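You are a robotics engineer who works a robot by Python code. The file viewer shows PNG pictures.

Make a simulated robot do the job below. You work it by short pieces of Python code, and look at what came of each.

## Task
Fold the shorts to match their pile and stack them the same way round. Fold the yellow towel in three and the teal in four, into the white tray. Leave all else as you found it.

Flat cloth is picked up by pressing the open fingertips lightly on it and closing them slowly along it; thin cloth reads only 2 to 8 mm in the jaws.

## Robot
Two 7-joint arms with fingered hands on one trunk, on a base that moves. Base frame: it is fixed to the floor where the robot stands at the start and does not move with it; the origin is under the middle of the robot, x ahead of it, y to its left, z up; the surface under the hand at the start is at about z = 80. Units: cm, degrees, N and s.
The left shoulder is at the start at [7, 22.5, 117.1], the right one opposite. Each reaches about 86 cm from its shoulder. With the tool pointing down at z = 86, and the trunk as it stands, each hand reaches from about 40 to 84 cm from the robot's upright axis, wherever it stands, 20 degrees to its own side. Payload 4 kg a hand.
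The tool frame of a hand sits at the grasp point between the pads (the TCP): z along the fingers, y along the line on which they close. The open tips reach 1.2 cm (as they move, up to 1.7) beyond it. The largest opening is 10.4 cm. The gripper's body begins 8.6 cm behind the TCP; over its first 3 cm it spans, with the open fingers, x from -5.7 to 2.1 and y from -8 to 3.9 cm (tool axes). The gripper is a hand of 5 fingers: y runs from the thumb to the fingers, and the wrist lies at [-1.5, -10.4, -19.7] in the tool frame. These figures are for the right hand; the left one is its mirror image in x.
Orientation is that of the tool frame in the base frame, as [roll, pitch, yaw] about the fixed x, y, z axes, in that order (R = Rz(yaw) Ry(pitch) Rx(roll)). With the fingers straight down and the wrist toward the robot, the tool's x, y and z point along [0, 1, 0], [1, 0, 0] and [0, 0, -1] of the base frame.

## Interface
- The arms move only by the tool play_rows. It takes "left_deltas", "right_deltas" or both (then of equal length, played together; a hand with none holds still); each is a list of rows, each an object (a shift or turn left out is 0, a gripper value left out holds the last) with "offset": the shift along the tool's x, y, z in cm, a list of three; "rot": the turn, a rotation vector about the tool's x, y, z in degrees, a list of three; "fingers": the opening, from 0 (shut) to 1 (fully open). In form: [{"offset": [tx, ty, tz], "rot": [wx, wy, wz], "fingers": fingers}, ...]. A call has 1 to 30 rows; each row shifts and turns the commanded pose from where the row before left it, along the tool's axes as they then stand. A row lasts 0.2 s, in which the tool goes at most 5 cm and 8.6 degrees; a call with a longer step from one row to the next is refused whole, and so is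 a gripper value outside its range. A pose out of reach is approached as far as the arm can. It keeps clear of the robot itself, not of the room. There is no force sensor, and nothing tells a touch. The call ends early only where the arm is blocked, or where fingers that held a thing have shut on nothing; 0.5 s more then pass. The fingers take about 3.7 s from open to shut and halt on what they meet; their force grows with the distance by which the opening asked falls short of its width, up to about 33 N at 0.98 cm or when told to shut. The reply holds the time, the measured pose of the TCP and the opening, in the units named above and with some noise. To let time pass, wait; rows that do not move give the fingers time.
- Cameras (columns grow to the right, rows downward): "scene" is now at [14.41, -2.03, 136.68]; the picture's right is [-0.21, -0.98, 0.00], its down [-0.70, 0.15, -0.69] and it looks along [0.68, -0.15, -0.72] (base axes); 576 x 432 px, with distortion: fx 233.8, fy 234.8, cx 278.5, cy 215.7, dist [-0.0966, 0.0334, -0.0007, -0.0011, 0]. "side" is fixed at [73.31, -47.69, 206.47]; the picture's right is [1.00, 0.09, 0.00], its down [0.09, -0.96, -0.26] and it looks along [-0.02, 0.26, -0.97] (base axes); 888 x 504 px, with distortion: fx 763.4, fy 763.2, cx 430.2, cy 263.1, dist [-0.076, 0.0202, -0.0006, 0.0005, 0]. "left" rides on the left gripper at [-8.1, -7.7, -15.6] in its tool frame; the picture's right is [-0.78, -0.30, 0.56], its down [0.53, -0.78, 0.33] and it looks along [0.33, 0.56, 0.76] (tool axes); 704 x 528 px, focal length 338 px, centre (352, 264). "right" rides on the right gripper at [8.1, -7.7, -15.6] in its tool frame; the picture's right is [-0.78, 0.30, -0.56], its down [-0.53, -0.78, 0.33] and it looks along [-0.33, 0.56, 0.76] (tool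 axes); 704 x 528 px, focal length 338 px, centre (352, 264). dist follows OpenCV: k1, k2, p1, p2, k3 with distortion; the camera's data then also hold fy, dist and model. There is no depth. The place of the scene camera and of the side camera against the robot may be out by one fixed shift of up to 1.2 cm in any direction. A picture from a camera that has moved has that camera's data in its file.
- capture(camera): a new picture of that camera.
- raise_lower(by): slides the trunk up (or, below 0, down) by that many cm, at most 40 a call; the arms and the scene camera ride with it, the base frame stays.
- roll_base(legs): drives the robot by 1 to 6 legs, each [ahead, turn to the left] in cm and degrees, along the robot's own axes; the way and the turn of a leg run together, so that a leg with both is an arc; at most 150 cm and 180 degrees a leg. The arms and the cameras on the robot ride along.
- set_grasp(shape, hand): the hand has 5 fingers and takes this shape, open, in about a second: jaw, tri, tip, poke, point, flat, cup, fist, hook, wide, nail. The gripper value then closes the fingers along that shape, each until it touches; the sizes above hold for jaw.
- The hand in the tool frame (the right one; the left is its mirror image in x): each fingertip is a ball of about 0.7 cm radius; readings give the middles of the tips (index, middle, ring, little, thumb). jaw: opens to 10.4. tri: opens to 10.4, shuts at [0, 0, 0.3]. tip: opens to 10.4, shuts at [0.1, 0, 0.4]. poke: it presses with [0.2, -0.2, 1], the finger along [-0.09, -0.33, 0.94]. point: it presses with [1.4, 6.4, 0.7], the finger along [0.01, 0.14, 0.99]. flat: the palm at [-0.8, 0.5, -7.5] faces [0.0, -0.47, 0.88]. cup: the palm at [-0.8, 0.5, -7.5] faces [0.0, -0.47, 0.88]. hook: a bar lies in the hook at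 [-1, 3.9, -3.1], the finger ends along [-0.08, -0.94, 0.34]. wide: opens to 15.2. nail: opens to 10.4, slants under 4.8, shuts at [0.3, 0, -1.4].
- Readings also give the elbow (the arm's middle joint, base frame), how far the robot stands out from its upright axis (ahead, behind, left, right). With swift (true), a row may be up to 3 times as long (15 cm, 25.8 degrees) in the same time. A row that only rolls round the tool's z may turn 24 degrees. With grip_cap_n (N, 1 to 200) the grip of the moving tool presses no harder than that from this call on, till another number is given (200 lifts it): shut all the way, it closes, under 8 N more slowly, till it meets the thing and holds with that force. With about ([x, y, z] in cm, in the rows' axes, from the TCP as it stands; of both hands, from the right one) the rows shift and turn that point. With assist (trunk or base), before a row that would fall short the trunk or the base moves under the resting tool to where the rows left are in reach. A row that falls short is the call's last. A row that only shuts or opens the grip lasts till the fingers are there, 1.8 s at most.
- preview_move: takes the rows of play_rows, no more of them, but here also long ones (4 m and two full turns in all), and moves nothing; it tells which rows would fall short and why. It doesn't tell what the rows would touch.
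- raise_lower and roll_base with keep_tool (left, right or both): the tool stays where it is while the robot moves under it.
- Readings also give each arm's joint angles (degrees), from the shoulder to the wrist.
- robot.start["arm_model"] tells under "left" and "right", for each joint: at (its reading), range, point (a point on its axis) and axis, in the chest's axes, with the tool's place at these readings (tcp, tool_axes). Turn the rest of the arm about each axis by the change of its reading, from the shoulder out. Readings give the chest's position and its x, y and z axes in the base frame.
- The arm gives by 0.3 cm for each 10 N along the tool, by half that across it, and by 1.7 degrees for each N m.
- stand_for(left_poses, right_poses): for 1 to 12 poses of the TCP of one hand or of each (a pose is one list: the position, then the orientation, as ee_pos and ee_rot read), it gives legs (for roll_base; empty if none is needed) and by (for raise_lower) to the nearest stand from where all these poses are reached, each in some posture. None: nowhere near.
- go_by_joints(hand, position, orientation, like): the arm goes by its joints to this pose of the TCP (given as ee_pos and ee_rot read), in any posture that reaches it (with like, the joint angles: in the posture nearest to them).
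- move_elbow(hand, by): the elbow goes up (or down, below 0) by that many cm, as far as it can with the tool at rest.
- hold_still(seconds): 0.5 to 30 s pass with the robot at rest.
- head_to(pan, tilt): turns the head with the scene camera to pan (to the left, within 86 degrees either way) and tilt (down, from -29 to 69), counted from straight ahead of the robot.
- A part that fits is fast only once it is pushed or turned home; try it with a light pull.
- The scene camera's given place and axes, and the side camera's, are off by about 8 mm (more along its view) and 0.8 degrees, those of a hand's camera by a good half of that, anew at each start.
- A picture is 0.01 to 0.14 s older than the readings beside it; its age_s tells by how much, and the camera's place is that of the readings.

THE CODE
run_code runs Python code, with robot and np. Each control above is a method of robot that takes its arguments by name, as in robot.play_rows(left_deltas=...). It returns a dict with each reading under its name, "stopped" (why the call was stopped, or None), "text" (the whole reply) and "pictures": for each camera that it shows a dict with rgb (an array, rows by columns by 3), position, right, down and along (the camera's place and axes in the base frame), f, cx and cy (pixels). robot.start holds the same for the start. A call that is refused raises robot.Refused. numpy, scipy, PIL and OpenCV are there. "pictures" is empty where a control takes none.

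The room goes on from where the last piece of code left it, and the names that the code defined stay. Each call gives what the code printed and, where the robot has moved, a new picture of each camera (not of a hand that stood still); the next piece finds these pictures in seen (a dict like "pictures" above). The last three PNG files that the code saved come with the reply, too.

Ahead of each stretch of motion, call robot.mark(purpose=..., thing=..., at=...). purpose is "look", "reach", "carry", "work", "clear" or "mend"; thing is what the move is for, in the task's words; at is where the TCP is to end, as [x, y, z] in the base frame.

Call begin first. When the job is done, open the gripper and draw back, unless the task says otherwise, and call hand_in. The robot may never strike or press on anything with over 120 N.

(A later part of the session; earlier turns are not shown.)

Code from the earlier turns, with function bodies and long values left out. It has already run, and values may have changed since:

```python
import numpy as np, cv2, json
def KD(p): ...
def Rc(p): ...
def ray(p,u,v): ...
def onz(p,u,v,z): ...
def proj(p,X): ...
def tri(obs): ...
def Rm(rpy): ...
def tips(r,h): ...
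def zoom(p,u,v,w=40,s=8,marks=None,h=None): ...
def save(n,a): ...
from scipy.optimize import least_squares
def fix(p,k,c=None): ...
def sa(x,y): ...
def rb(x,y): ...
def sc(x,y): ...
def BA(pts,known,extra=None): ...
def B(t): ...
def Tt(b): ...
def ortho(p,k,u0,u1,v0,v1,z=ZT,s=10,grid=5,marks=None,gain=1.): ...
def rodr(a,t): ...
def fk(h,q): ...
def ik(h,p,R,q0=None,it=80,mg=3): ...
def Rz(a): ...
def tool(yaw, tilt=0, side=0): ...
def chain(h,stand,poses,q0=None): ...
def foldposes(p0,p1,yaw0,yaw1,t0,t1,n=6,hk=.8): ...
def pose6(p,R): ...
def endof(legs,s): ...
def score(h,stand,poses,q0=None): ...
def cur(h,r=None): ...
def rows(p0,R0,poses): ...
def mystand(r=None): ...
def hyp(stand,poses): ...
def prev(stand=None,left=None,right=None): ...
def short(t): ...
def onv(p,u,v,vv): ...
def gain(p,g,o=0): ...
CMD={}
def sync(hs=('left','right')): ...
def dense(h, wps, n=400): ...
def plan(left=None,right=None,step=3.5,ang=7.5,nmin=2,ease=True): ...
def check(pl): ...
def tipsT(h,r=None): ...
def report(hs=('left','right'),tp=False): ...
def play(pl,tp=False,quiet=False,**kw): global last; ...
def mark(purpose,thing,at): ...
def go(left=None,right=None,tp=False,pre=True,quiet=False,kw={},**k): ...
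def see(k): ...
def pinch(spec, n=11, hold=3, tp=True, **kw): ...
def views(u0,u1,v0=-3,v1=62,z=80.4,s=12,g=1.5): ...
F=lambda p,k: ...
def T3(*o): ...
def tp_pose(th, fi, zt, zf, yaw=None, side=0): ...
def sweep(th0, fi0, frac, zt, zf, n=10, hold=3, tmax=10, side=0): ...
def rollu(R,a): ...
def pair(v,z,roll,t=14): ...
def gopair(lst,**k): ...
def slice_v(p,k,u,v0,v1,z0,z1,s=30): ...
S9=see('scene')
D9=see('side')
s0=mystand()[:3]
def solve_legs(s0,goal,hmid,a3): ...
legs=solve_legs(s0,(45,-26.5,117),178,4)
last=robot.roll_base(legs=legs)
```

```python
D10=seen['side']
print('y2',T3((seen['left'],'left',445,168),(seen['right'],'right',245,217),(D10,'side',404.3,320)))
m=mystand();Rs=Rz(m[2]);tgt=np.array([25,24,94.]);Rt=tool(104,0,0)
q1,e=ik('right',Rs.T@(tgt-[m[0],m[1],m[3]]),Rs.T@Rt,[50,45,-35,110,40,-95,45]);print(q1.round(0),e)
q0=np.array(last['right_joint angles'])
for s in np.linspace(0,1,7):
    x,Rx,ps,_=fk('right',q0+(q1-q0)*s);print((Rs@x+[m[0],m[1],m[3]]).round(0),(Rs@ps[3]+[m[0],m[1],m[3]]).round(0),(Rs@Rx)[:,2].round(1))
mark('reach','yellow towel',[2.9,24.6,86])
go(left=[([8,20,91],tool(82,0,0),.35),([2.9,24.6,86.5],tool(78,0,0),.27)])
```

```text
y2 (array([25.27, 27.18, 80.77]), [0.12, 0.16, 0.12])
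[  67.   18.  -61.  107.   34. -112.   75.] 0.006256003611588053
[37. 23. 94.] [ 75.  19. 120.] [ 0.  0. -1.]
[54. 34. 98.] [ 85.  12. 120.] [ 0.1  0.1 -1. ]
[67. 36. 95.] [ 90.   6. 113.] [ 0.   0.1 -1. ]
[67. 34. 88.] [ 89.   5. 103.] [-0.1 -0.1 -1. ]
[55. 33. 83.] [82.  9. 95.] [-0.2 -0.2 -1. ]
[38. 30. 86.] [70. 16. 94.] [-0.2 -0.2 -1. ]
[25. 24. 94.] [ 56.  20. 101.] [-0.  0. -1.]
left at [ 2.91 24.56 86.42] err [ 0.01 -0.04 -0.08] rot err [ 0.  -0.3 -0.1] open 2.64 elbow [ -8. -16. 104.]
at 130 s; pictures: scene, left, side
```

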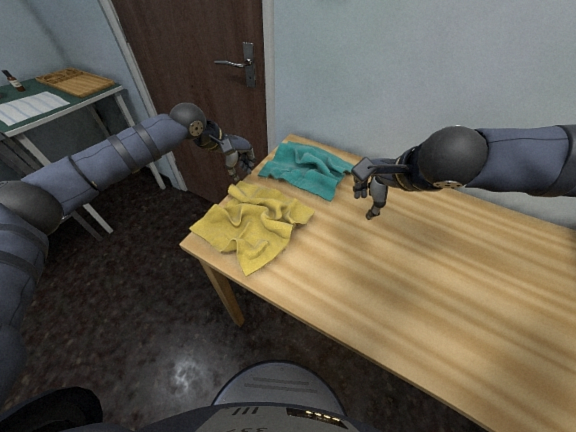

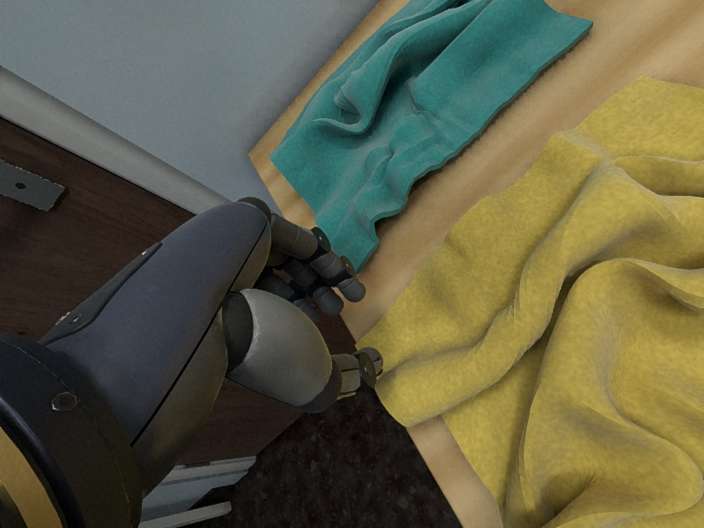

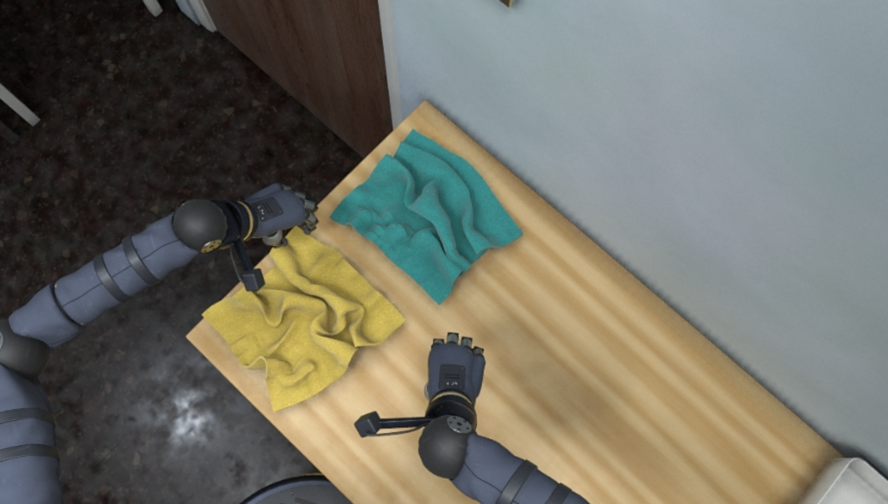

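```python
tgt=np.array([30,24,96.]);Rt=tool(106,0,0)
q1,e=ik('right',Rs.T@(tgt-[m[0],m[1],m[3]]),Rs.T@Rt,[40,60,-20,120,55,-95,45]);print(q1.round(0),e)
p6=pose6(tgt,Rt)
mark('reach','yellow towel',tgt)
try:
    last=robot.go_by_joints(hand='right',position=p6[:3],orientation=p6[3:],like=[float(x) for x in q1]);print(last['stopped'],last['right_joint angles'],last['time']);sync(['right']);report()
except robot.Refused as e: print('refused',e)
```

```text
[  70.   27.  -60.  116.   42. -112.   75.] 0.024054699159615375
None [71.2, 27.9, -61.3, 115.9, 42.9, -110.5, 76.1] 134.9
left at [ 2.88 24.56 86.44] err [-0.02 -0.04 -0.06] rot err [ 0.1 -0.2 -0. ] open 2.64 elbow [ -8. -16. 104.]
right at [29.9  24.01 96.  ] err [0. 0. 0.] rot err [0. 0. 0.] open 4.44 elbow [ 62.  21. 103.]
at 135 s; pictures: scene, right, side
```

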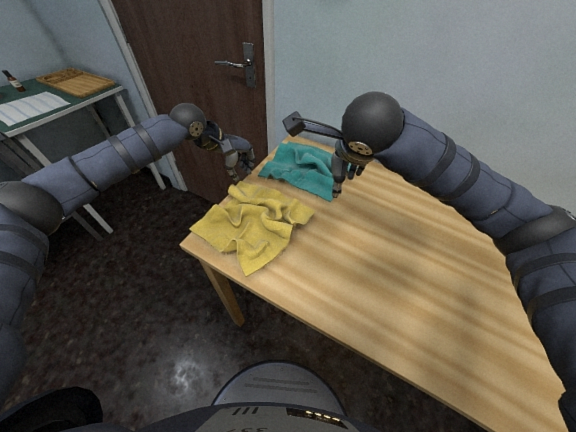

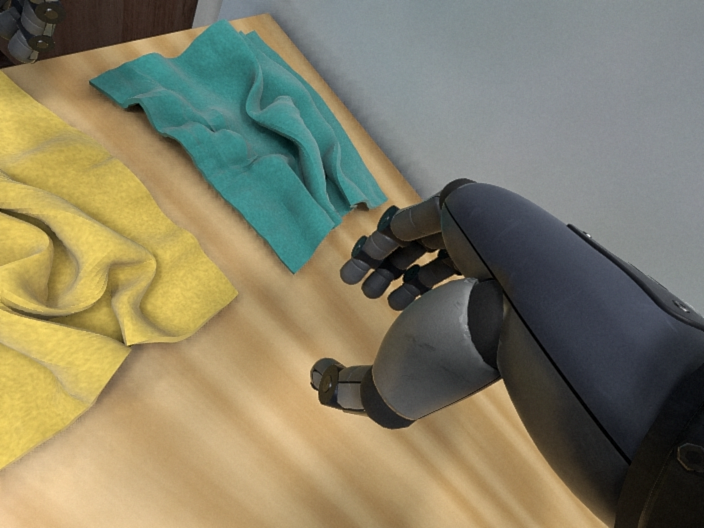

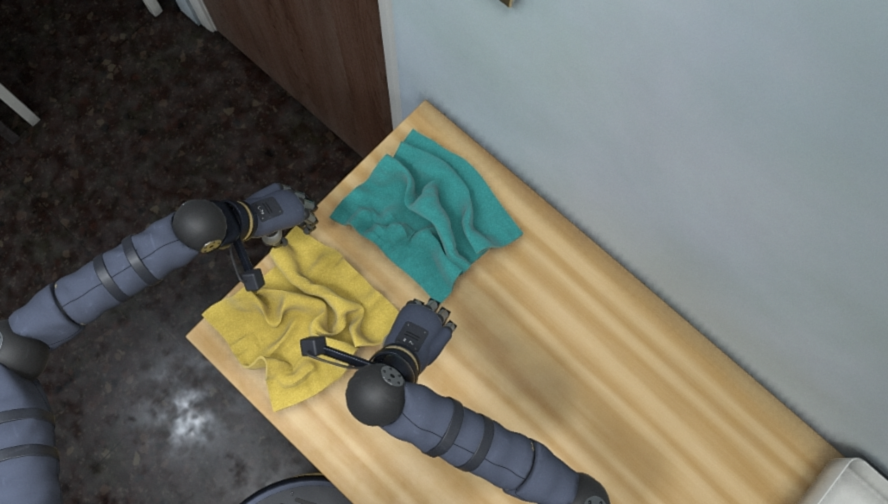

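```python
GL=((2.3,22.8),(3.15,26.7));GR=((23.3,23.4),(22.4,27.3))
mark('reach','yellow towel',[22.9,25.3,81.2])
go(left=[tp_pose(*GL,84.5,84.5),tp_pose(*GL,80.82,80.76)],right=[tp_pose(*GR,86,86),tp_pose(*GR,80.82,80.76)],step=2.2,tp=True)
```

```text
left at [ 2.77 24.71 81.5 ] err [ 0.04 -0.04  0.35] rot err [ 0.3  0.  -0.2] open 2.45 elbow [ -7. -16. 102.]
   tips [[3.79, 26.49, 81.09], [2.15, 26.8, 81.06], [0.42, 27.27, 81.52], [-0.87, 27.75, 82.76], [2.21, 22.78, 81.16]] 
   tool [[-0.61, 1.95, 0.43], [1.05, 1.9, 0.47], [2.85, 1.99, 0.01], [4.21, 2.2, -1.23], [0.13, -2.01, 0.32]]
right at [22.87 25.36 81.48] err [0.02 0.01 0.33] rot err [0.7 0.2 0.1] open 2.52 elbow [57. 20. 99.]
   tips [[21.83, 27.04, 81.11], [23.49, 27.51, 81.18], [25.13, 27.92, 81.52], [26.53, 28.59, 82.73], [23.33, 23.29, 81.15]] 
   tool [[0.63, 1.86, 0.41], [-1.09, 1.95, 0.34], [-2.78, 1.99, 0.0], [-4.3, 2.34, -1.21], [0.02, -2.12, 0.29]]
at 137 s; pictures: scene, right, left, side
```

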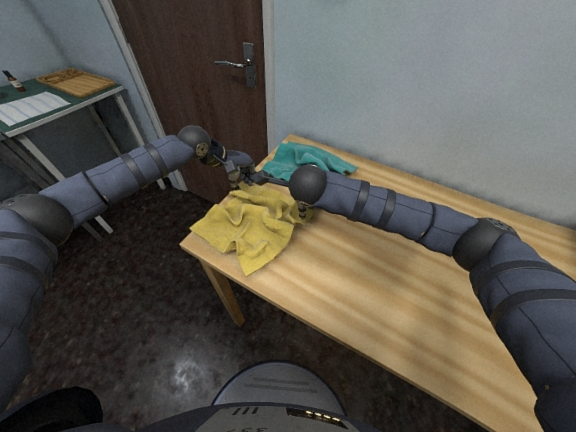

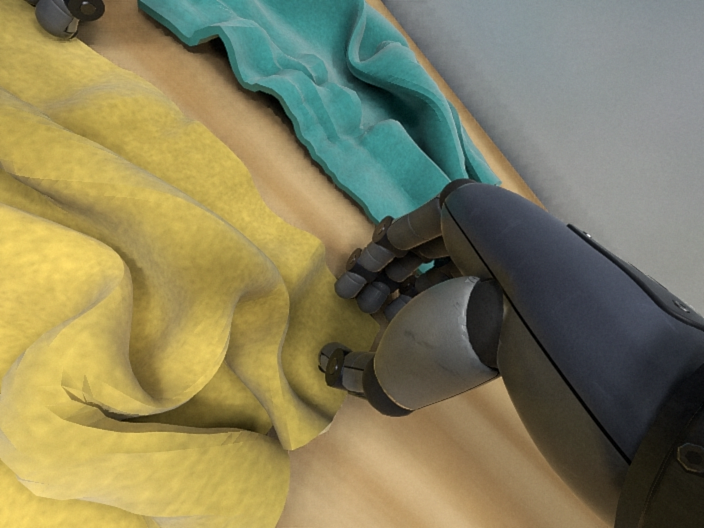

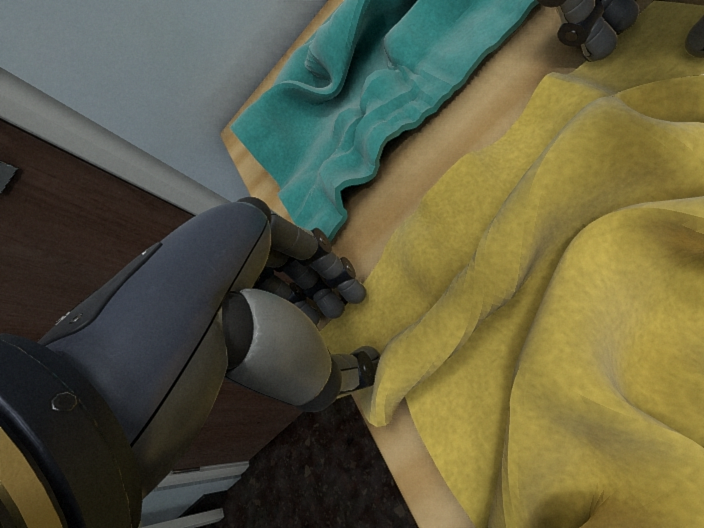

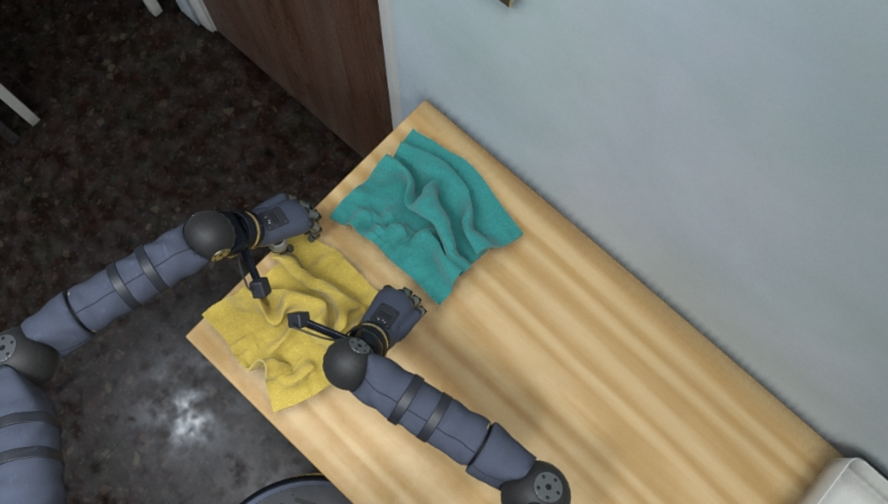

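```python
mark('reach','yellow towel',[22.9,25.3,81.2])
play({'left':sweep(*GL,.5,80.9,80.82,n=7),'right':sweep(*GR,.5,80.9,80.82,n=7)},True)
def grips(g=2):
    save('a.png',np.hstack([zoom(gain(see('left'),g),350,315,70,5),zoom(gain(see('right'),g),345,310,70,5)]))
grips(1.6)
```

```text
left at [ 2.73 24.7  81.43] err [ 0.   -0.04  0.21] rot err [ 0.2  0.1 -0.2] open 0.0 elbow [ -7. -16. 102.]
   tips [[3.61, 24.94, 80.97], [1.72, 24.97, 81.16], [-0.01, 25.32, 81.32], [-1.34, 25.76, 82.61], [2.8, 25.12, 81.3]] 
   tool [[-0.81, 0.42, 0.46], [1.04, 0.04, 0.27], [2.8, 0.01, 0.11], [4.2, 0.17, -1.17], [0.02, 0.42, 0.13]]
right at [22.88 25.39 81.5 ] err [0.03 0.04 0.28] rot err [0.1 0.5 0.1] open 0.05 elbow [58. 19. 99.]
   tips [[22.04, 26.07, 81.06], [23.79, 26.51, 81.05], [25.58, 26.26, 81.36], [26.97, 26.79, 82.65], [22.61, 24.86, 81.41]] 
   tool [[0.66, 0.84, 0.45], [-1.14, 0.88, 0.45], [-2.83, 0.23, 0.12], [-4.29, 0.45, -1.18], [0.38, -0.46, 0.09]]
at 141 s; pictures: scene, right, left, side, a.png
```

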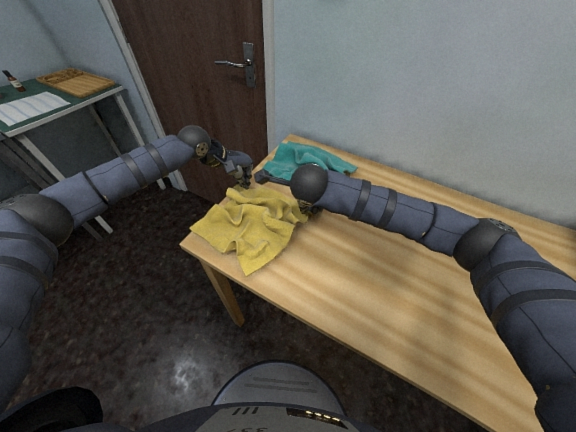

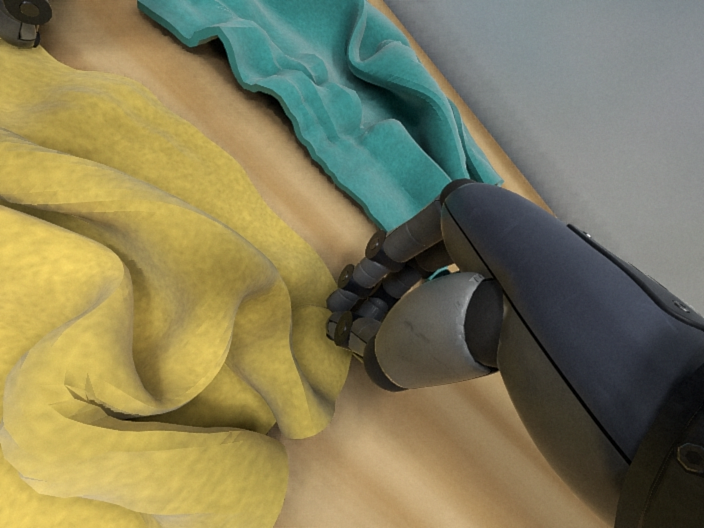

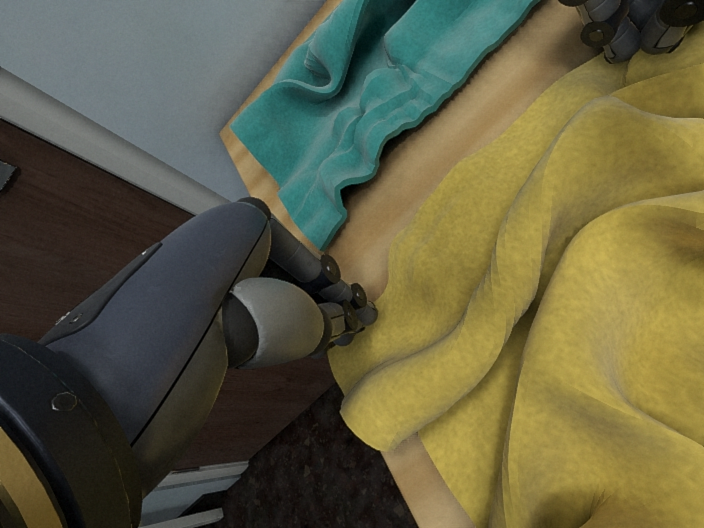

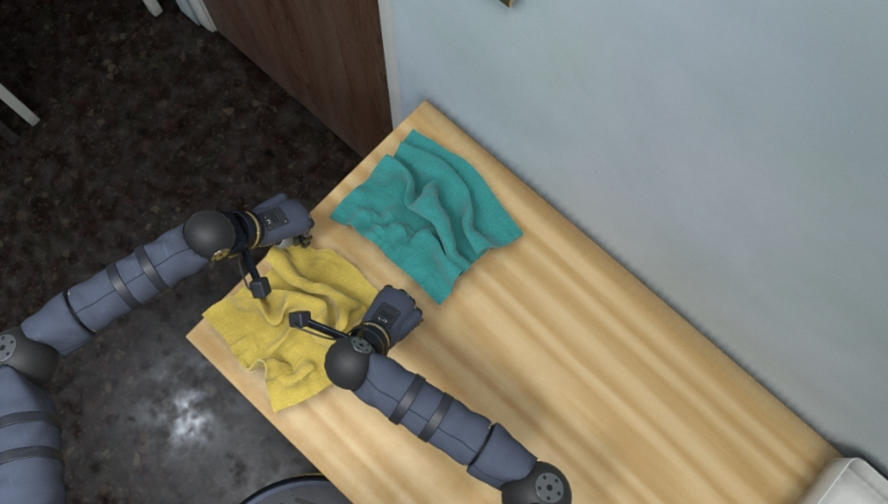

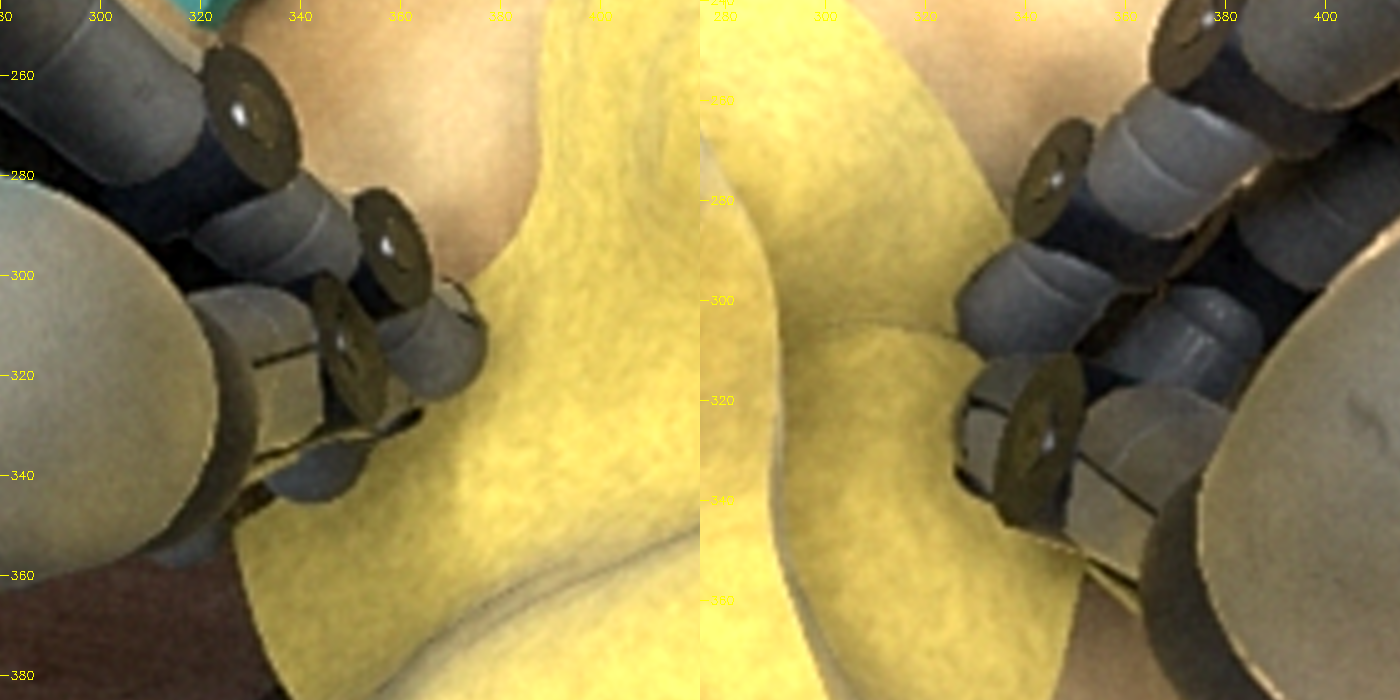

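```python
mark('mend','yellow towel',[22.9,23,85])
go(left=[(CMD['left'][0]+[0,0,1.8],CMD['left'][1],.08),tp_pose((1.9,19),(3.1,24.6),85,85)],right=[(CMD['right'][0]+[0,0,1.8],CMD['right'][1],.08),tp_pose((23.4,20),(22.2,25.6),85,85)],step=1.5)
L11,R11=see('left'),see('right')
save('a.png',np.hstack([ortho(L11,'left',-3,13,13,31,80.6,40,grid=2,gain=1.3),ortho(R11,'right',13,29,13,31,80.6,40,grid=2,gain=1.3)]))
```

```text
left at [ 2.47 21.7  85.3 ] err [-0.03 -0.09 -0.06] rot err [-0.1 -0.1  0.1] open 4.32 elbow [ -9. -19. 104.]
right at [22.82 22.79 85.43] err [ 0.01 -0.    0.07] rot err [0.2 0.1 0.1] open 4.2 elbow [ 56.  20. 100.]
at 143 s; pictures: scene, right, left, side, a.png
```

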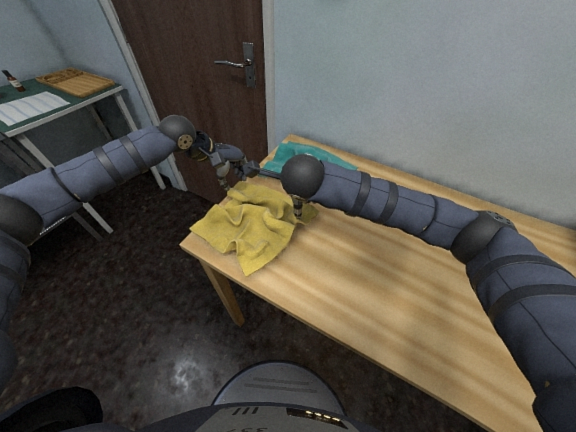

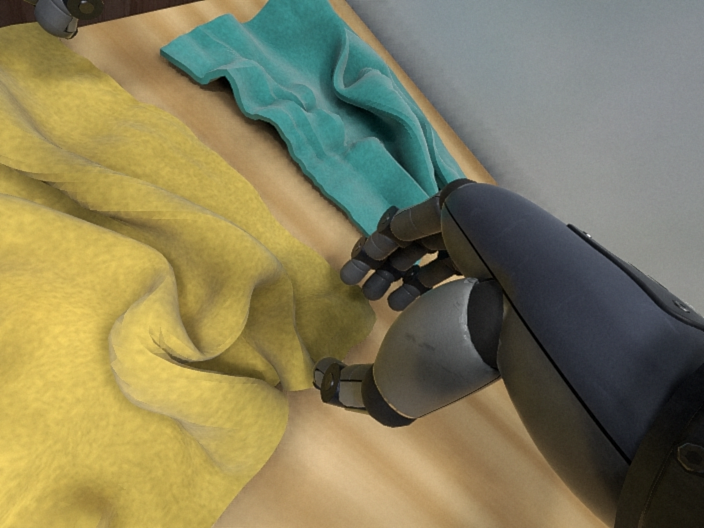

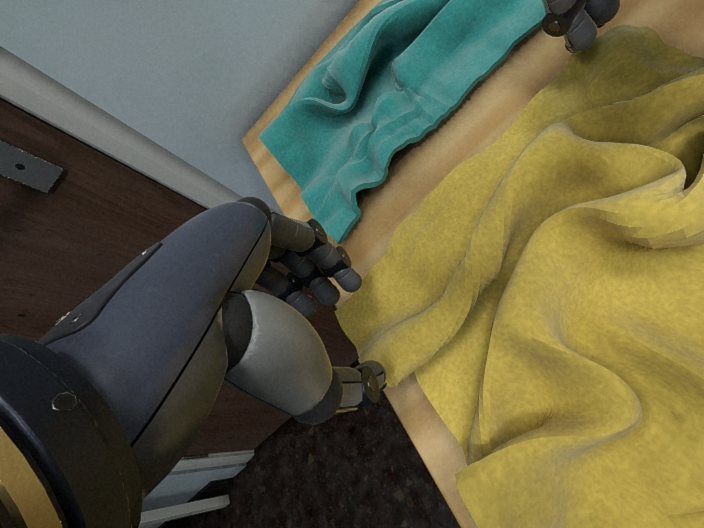

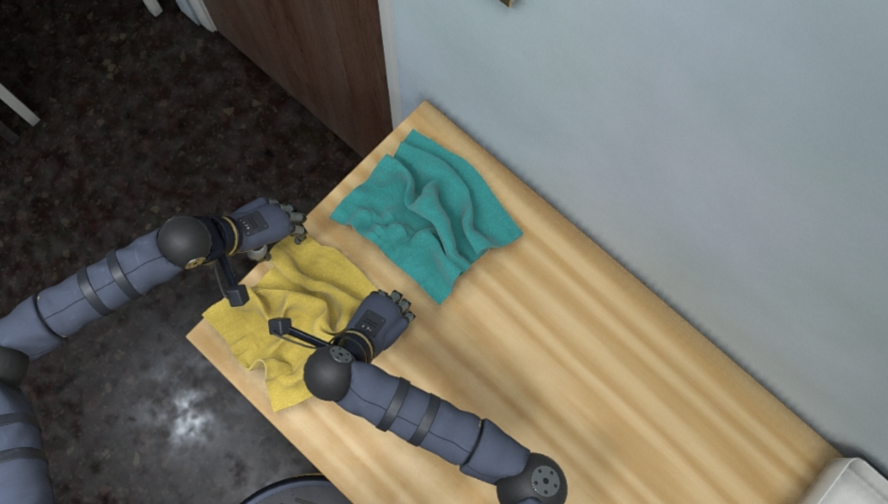

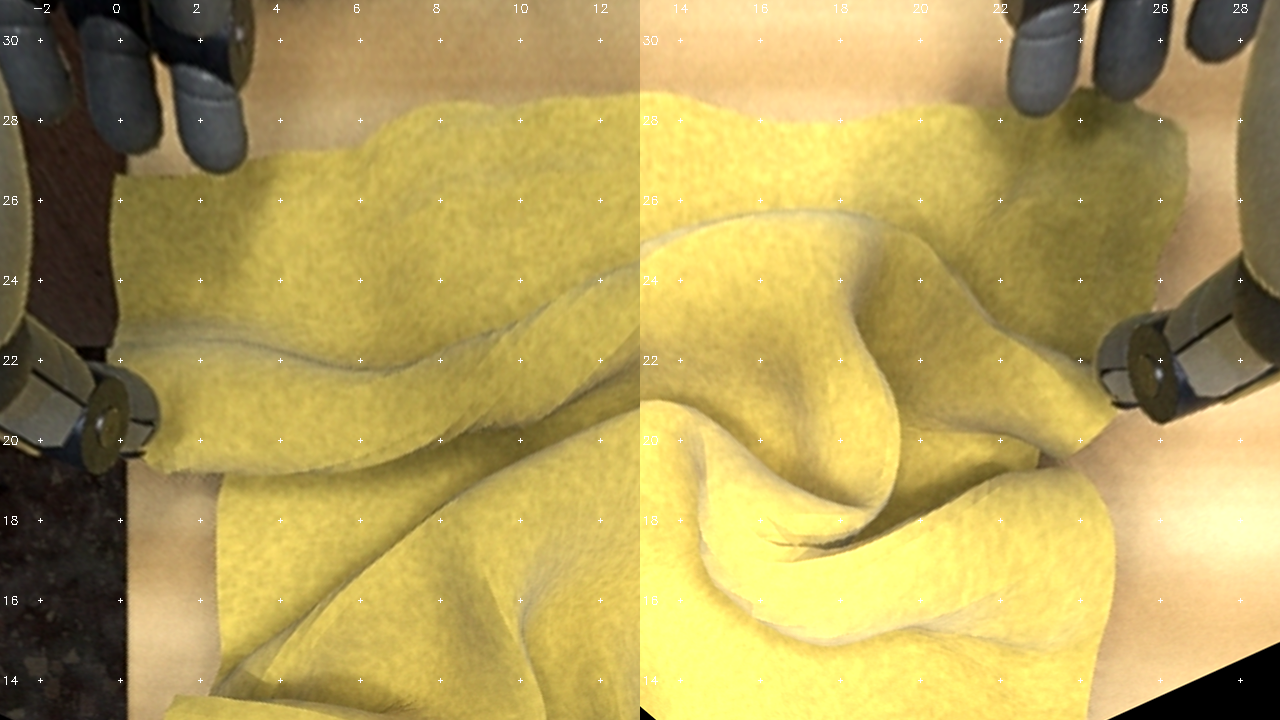

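```python
GL=((2.0,20.3),(3.2,26.3));GR=((23.5,21.0),(22.5,27.0))
mark('mend','yellow towel',[23,24,81.3])
go(left=[tp_pose(*GL,81.05,80.78)],right=[tp_pose(*GR,80.9,80.78)],step=1.5,tp=True)
grips(1.5)
```

```text
left at [ 2.64 23.24 81.52] err [ 0.03 -0.07  0.24] rot err [0.2 0.1 0.3] open 4.58 elbow [ -7. -17. 102.]
   tips [[3.82, 26.0, 81.0], [2.08, 26.3, 81.09], [0.48, 26.71, 81.46], [-0.99, 27.21, 82.61], [2.07, 20.17, 81.3]] 
   tool [[-0.63, 2.95, 0.44], [1.13, 2.91, 0.36], [2.78, 3.0, -0.01], [4.32, 3.17, -1.17], [-0.03, -3.11, 0.3]]
right at [23.   24.02 81.48] err [-0.    0.02  0.28] rot err [0.2 0.2 0.1] open 4.56 elbow [57. 19. 98.]
   tips [[21.9, 26.84, 81.08], [23.5, 27.01, 81.22], [25.29, 27.36, 81.47], [26.67, 27.89, 82.73], [23.41, 20.84, 81.17]] 
   tool [[0.61, 2.96, 0.4], [-0.99, 2.86, 0.26], [-2.82, 2.91, 0.0], [-4.26, 3.21, -1.26], [0.12, -3.21, 0.31]]
at 145 s; pictures: scene, right, left, side, a.png
```

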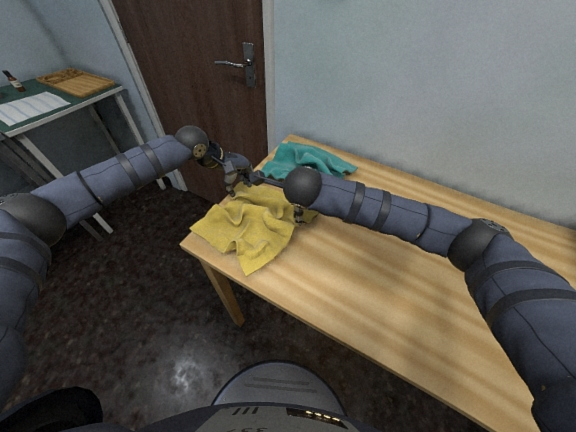

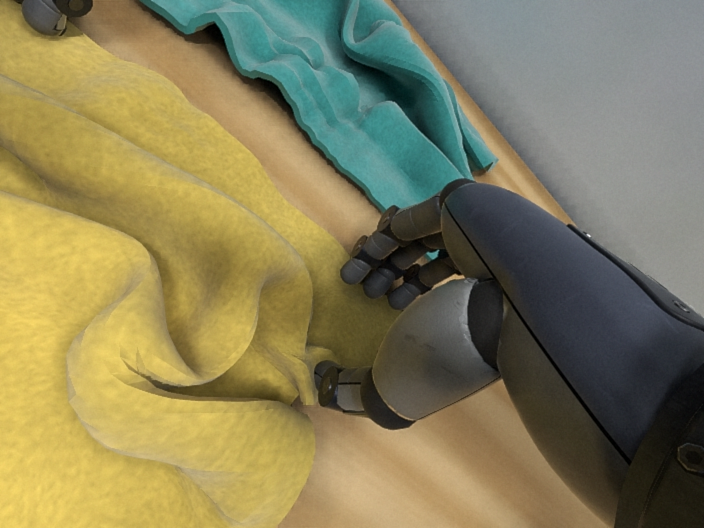

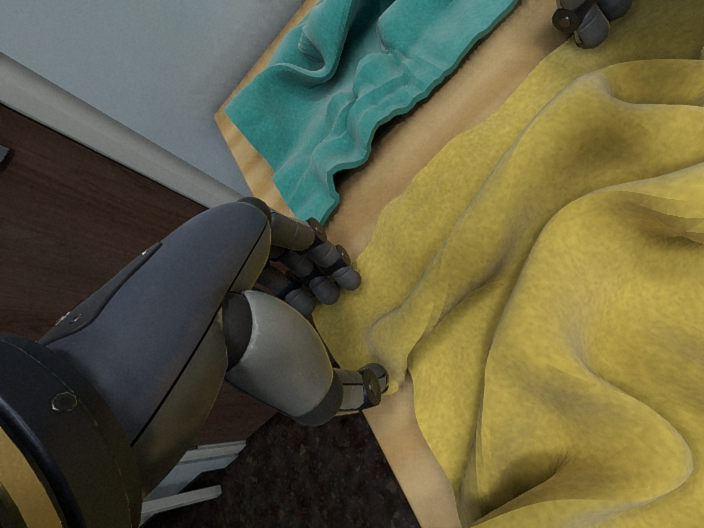

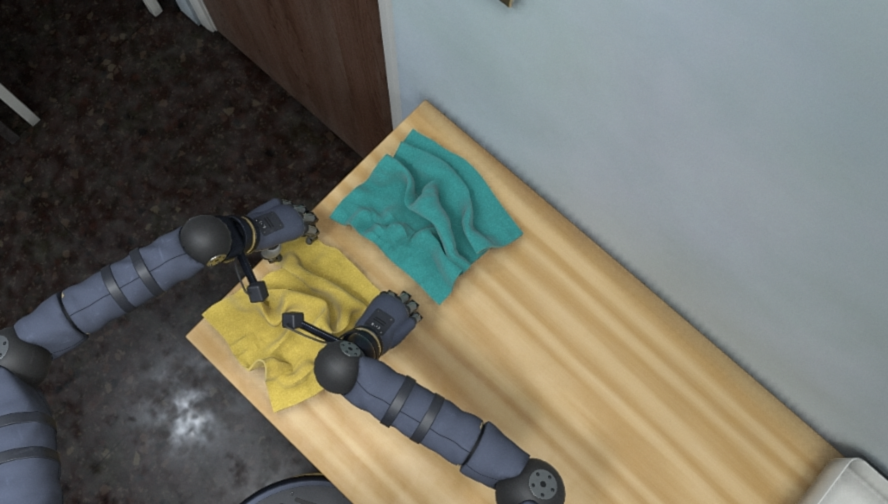

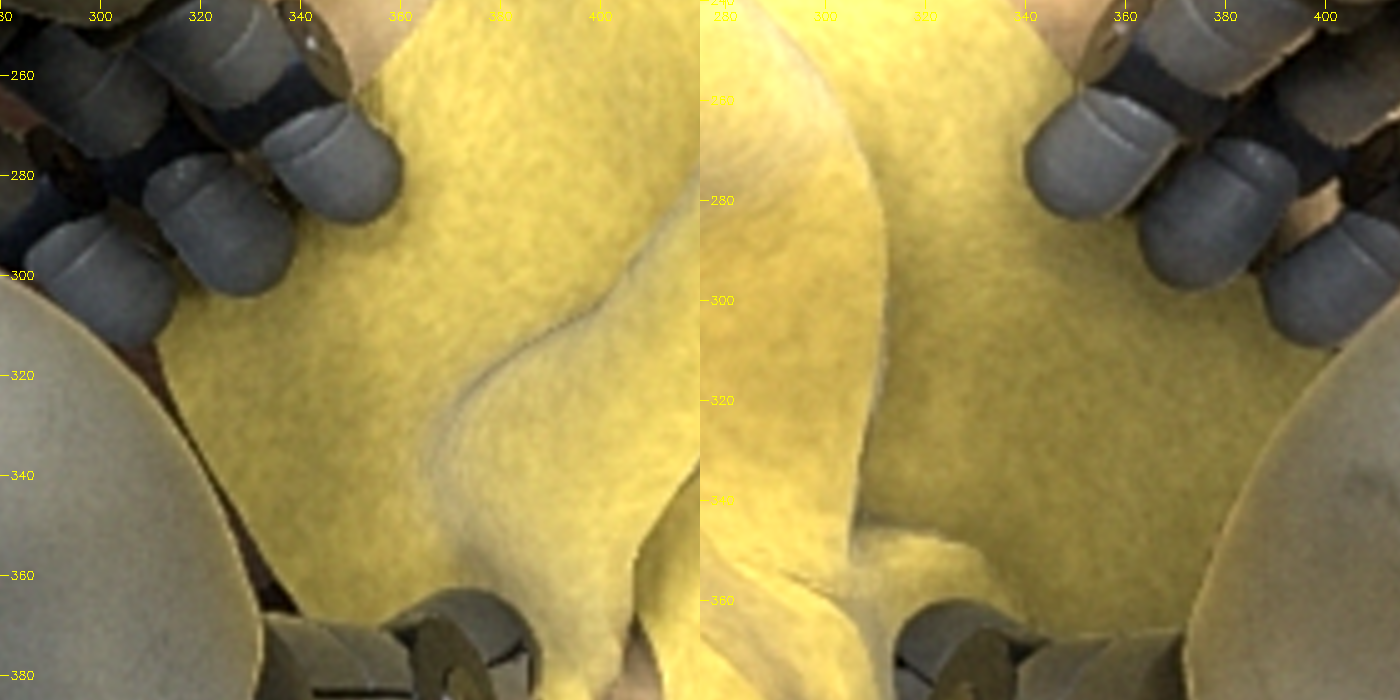

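```python
a=sweep(*GL,.5,80.88,80.8,n=11);b=sweep(*GR,.5,80.78,80.8,n=11)
mark('mend','yellow towel',[23,24,81.3])
play({'left':a[:6],'right':b[:6]},True)
save('b.png',np.hstack([zoom(gain(see('left'),1.5),350,315,70,5),zoom(gain(see('right'),1.5),345,310,70,5)]))
play({'left':a[6:],'right':b[6:]},True);grips(1.5)
```

```text
left at [ 2.64 23.33 81.46] err [0.04 0.03 0.26] rot err [0.2 0.1 0.3] open 1.7 elbow [ -8. -17. 102.]
   tips [[3.57, 24.7, 81.06], [1.89, 24.97, 81.13], [0.08, 25.05, 81.47], [-1.19, 25.46, 82.69], [2.35, 21.99, 81.24]] 
   tool [[-0.65, 1.52, 0.41], [1.05, 1.46, 0.34], [2.84, 1.2, 0.0], [4.17, 1.36, -1.22], [0.03, -1.37, 0.21]]
right at [22.98 24.09 81.47] err [-0.02  0.1   0.32] rot err [ 0.2  0.5 -0. ] open 1.75 elbow [57. 19. 98.]
   tips [[22.13, 25.47, 81.25], [23.81, 25.81, 81.13], [25.56, 25.74, 81.37], [26.95, 26.09, 82.71], [23.06, 23.08, 81.36]] 
   tool [[0.61, 1.49, 0.28], [-1.1, 1.55, 0.38], [-2.81, 1.2, 0.12], [-4.23, 1.37, -1.23], [0.09, -1.01, 0.08]]
left at [ 2.57 23.34 81.58] err [-0.03  0.04  0.38] rot err [0.4 0.1 0.3] open 0.72 elbow [ -8. -17. 102.]
   tips [[3.64, 24.45, 81.25], [1.79, 24.54, 81.22], [-0.03, 24.45, 81.53], [-1.56, 24.88, 82.79], [2.97, 22.99, 81.59]] 
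   tool [[-0.84, 1.29, 0.34], [0.99, 1.02, 0.38], [2.76, 0.59, 0.07], [4.35, 0.74, -1.19], [-0.46, -0.27, -0.01]]
right at [23.02 24.04 81.49] err [0.02 0.07 0.34] rot err [ 0.5  0.3 -0.1] open 0.67 elbow [57. 19. 98.]
   tips [[22.24, 25.14, 81.19], [24.0, 25.36, 81.22], [25.71, 25.06, 81.47], [27.14, 25.45, 82.76], [22.97, 23.67, 81.52]] 
   tool [[0.59, 1.18, 0.4], [-1.18, 1.12, 0.36], [-2.82, 0.57, 0.06], [-4.29, 0.82, -1.22], [0.11, -0.35, -0.06]]
at 149 s; pictures: scene, right, left, side, b.png, a.png
```

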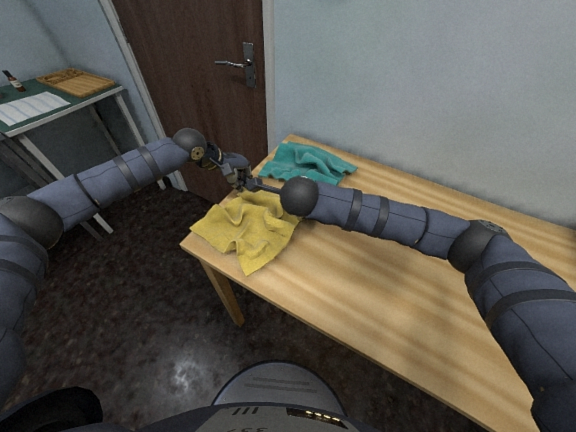

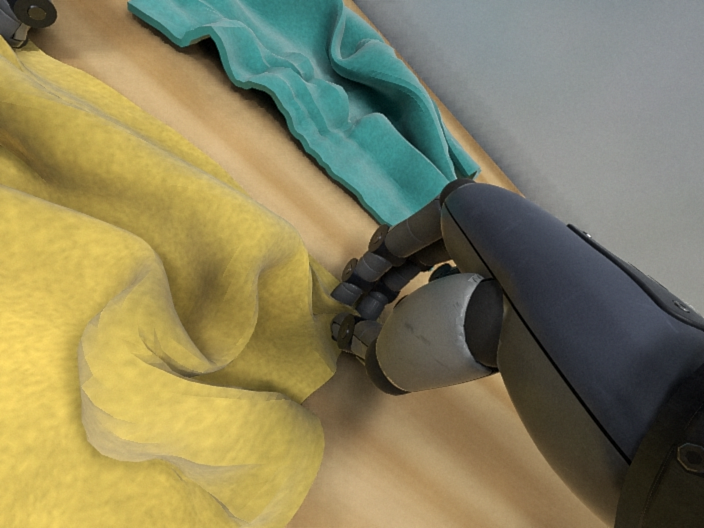

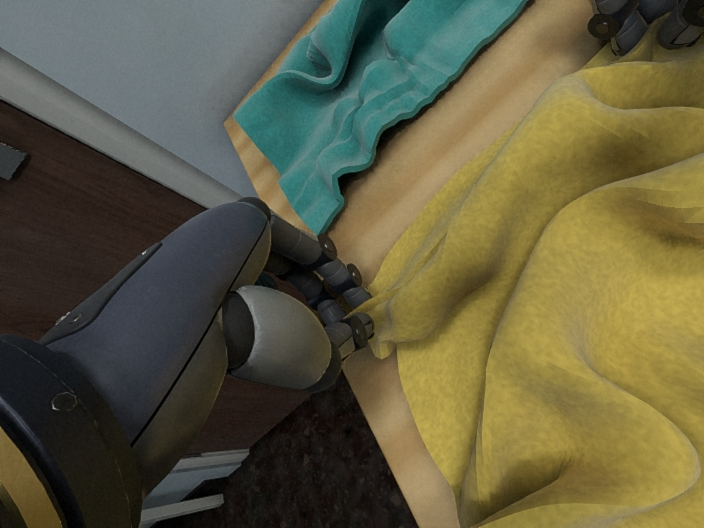

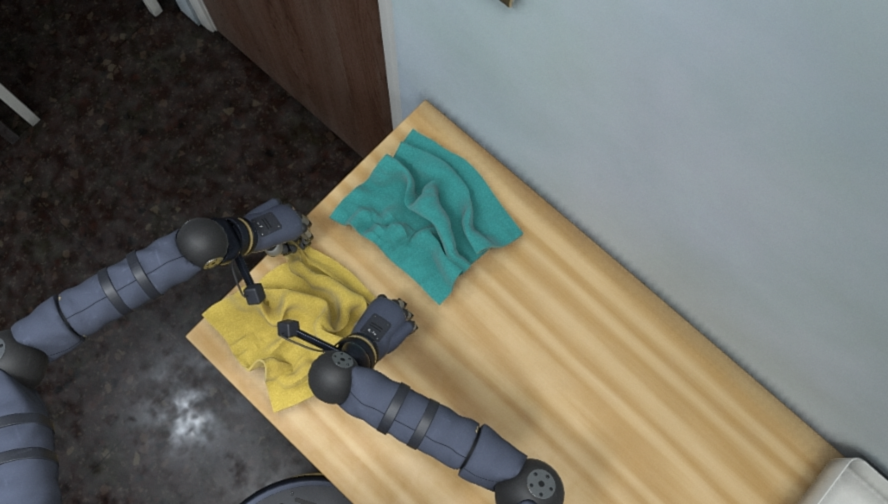

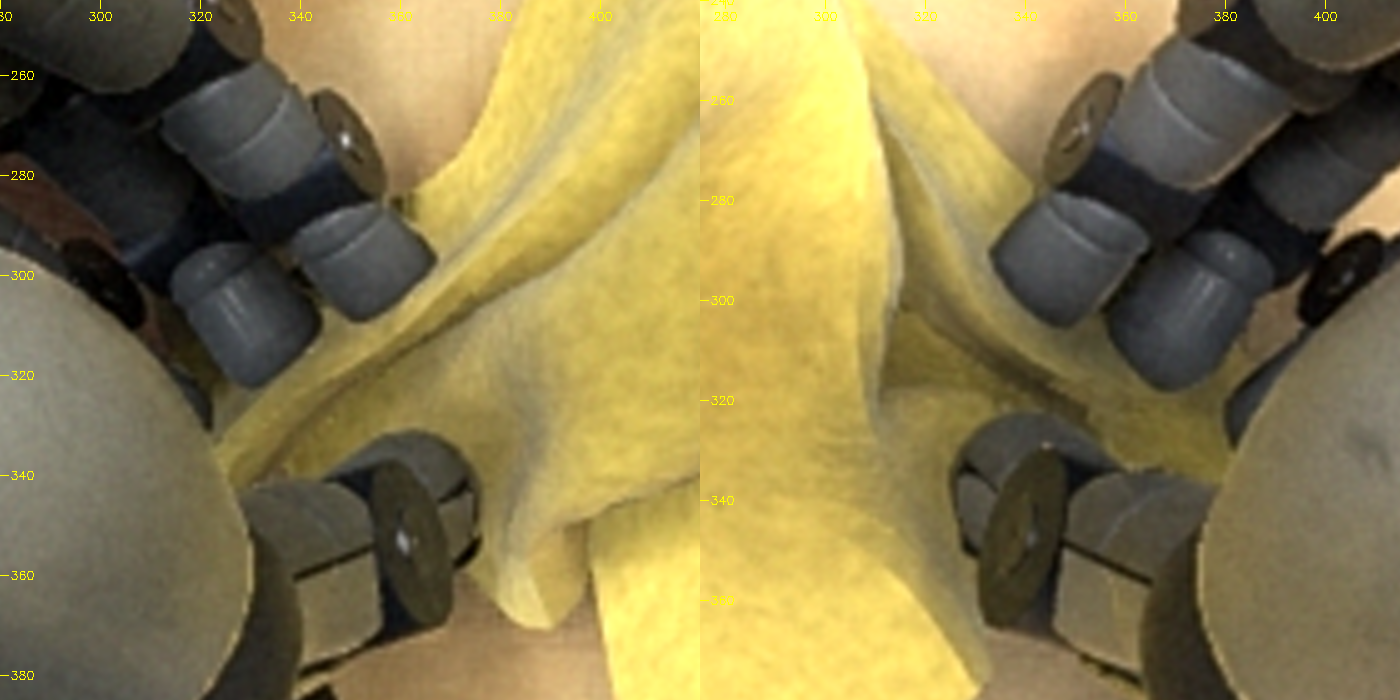

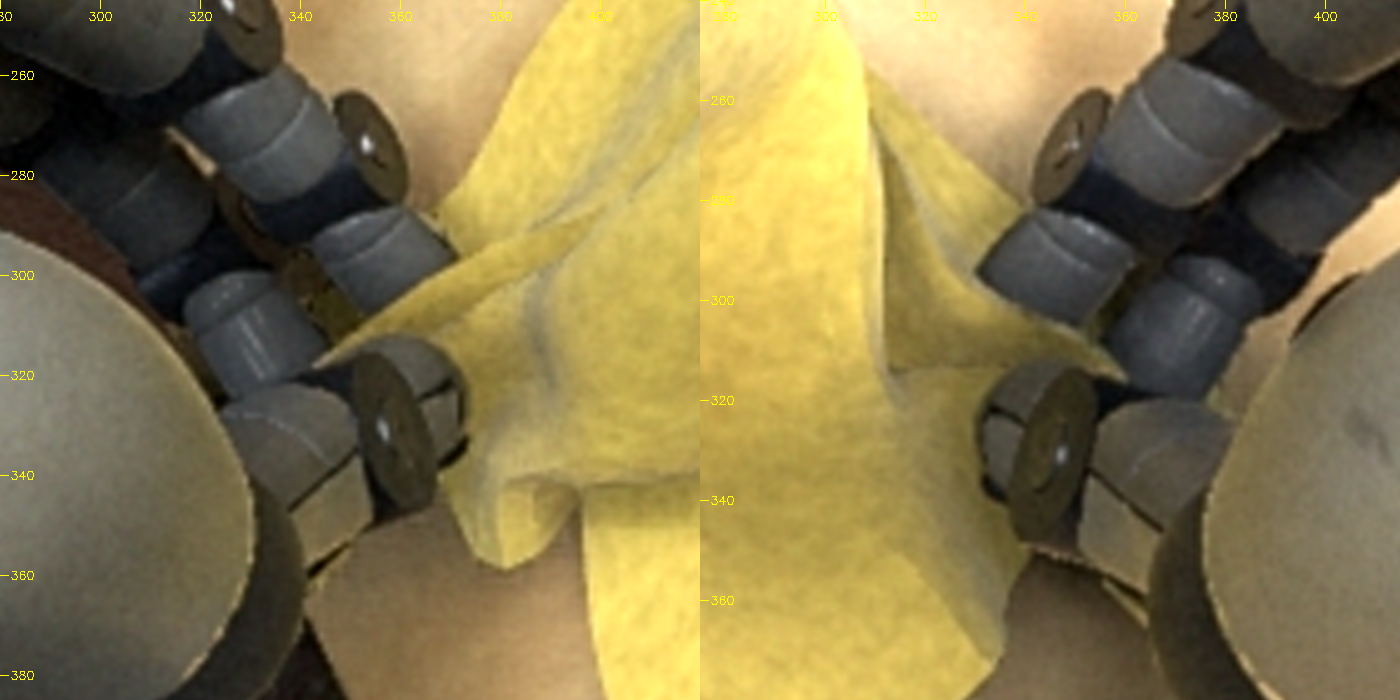

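```python
mark('work','yellow towel',[18,24,115])
go(left=[([2.8,23.2,88],tool(80,4,0)),([6,22,102],tool(83,14,0)),([11,22,115],tool(84,24,0))],right=[([23.5,23.6,88],tool(100,4,0)),([27.2,22,102],tool(97,14,0)),([32.4,22,115],tool(96,24,0))],step=3)
```

```text
left at [ 11.    21.99 115.  ] err [ 0.   -0.01  0.  ] rot err [-0.  -0.3  0.1] open 0.14 elbow [ -9. -17. 114.]
right at [ 32.51  21.89 114.98] err [ 0.11 -0.11 -0.02] rot err [ 0.2 -0.1 -0.1] open 0.14 elbow [ 65.  15. 132.]
at 152 s; pictures: scene, right, left, side
```

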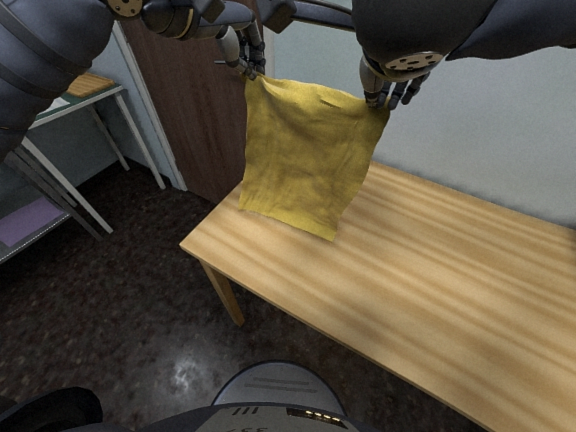

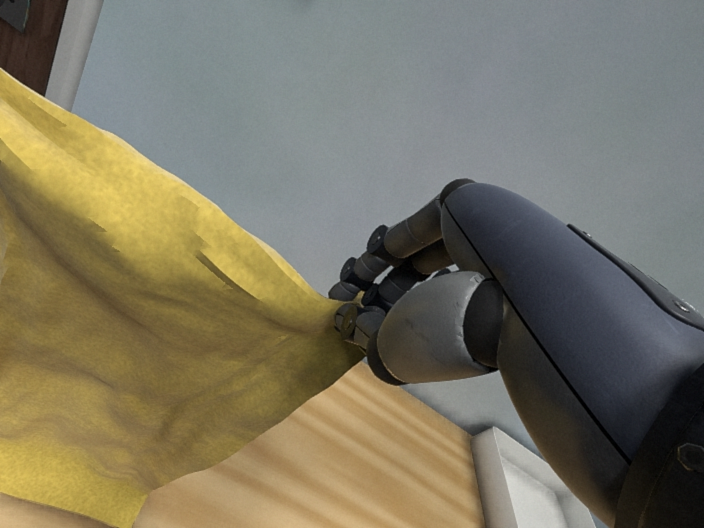

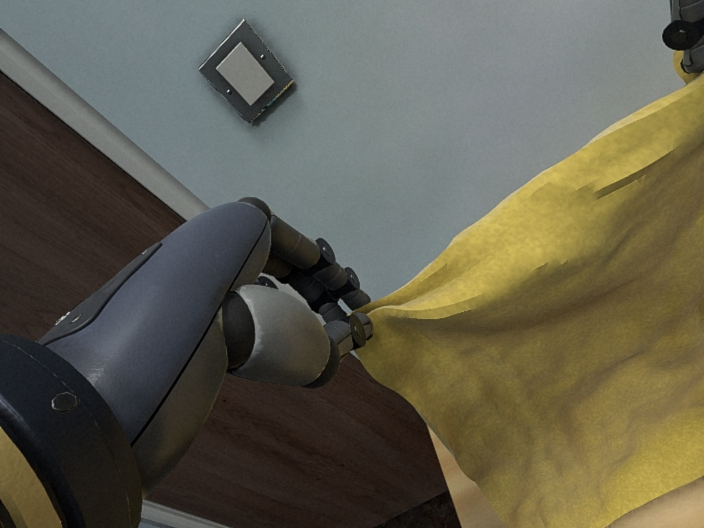

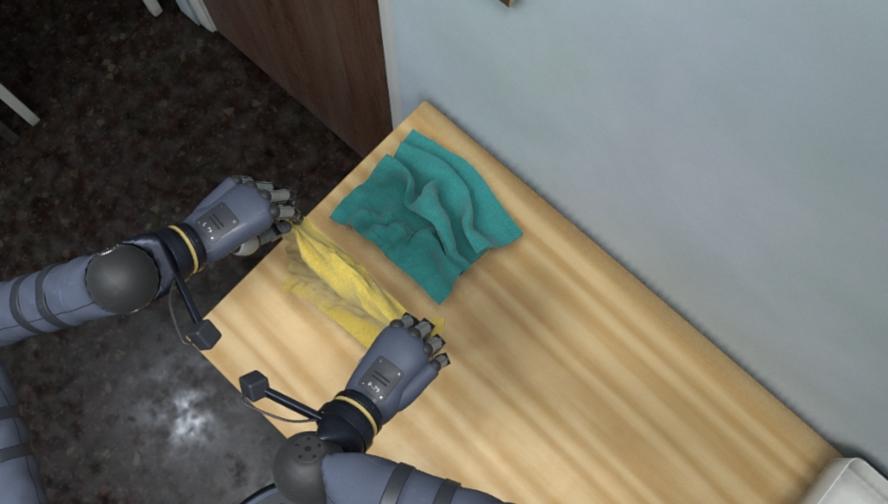

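```python
S12,D12,L12,R12=seen['scene'],seen['side'],seen['left'],seen['right']
print(last['right_joint angles'],last['left_joint angles'],last['left_fingertips'],last['right_fingertips'])
save('a.png',np.hstack([zoom(gain(S12,1.5),315,150,105,4),zoom(gain(D12,1.2),360,290,105,4)]))
save('b.png',np.hstack([zoom(gain(L12,2),370,315,70,5),zoom(gain(R12,2),335,310,70,5)]))
print(T3((S12,'scene',239,208),(D12,'side',284,291)))
for v in(19,21,23): print(Tt(B(onv(fix(S12,'scene'),333,241,v))).round(1))
```

```text
[133.4, 28.4, -99.4, 122.2, 70.5, -100.9, 106.2] [91.7, 43.2, -60.4, 107.6, 67.8, -67.1, 34.1] [[-0.55, 1.44, 0.41], [1.17, 0.91, 0.45], [2.88, 0.33, -0.03], [4.31, 0.43, -1.22], [-0.32, -0.17, 0.12]] [[0.73, 1.21, 0.52], [-0.99, 0.01, -0.02], [-2.79, 0.16, 0.0], [-4.33, 0.48, -1.28], [0.06, 0.07, -0.06]]
(array([ 7.31, 16.79, 81.71]), [0.07, 0.07])
[34.  19.  83.1]
[33.7 21.  80.2]
[33.5 23.  77.3]
at 152 s; pictures: a.png, b.png
```

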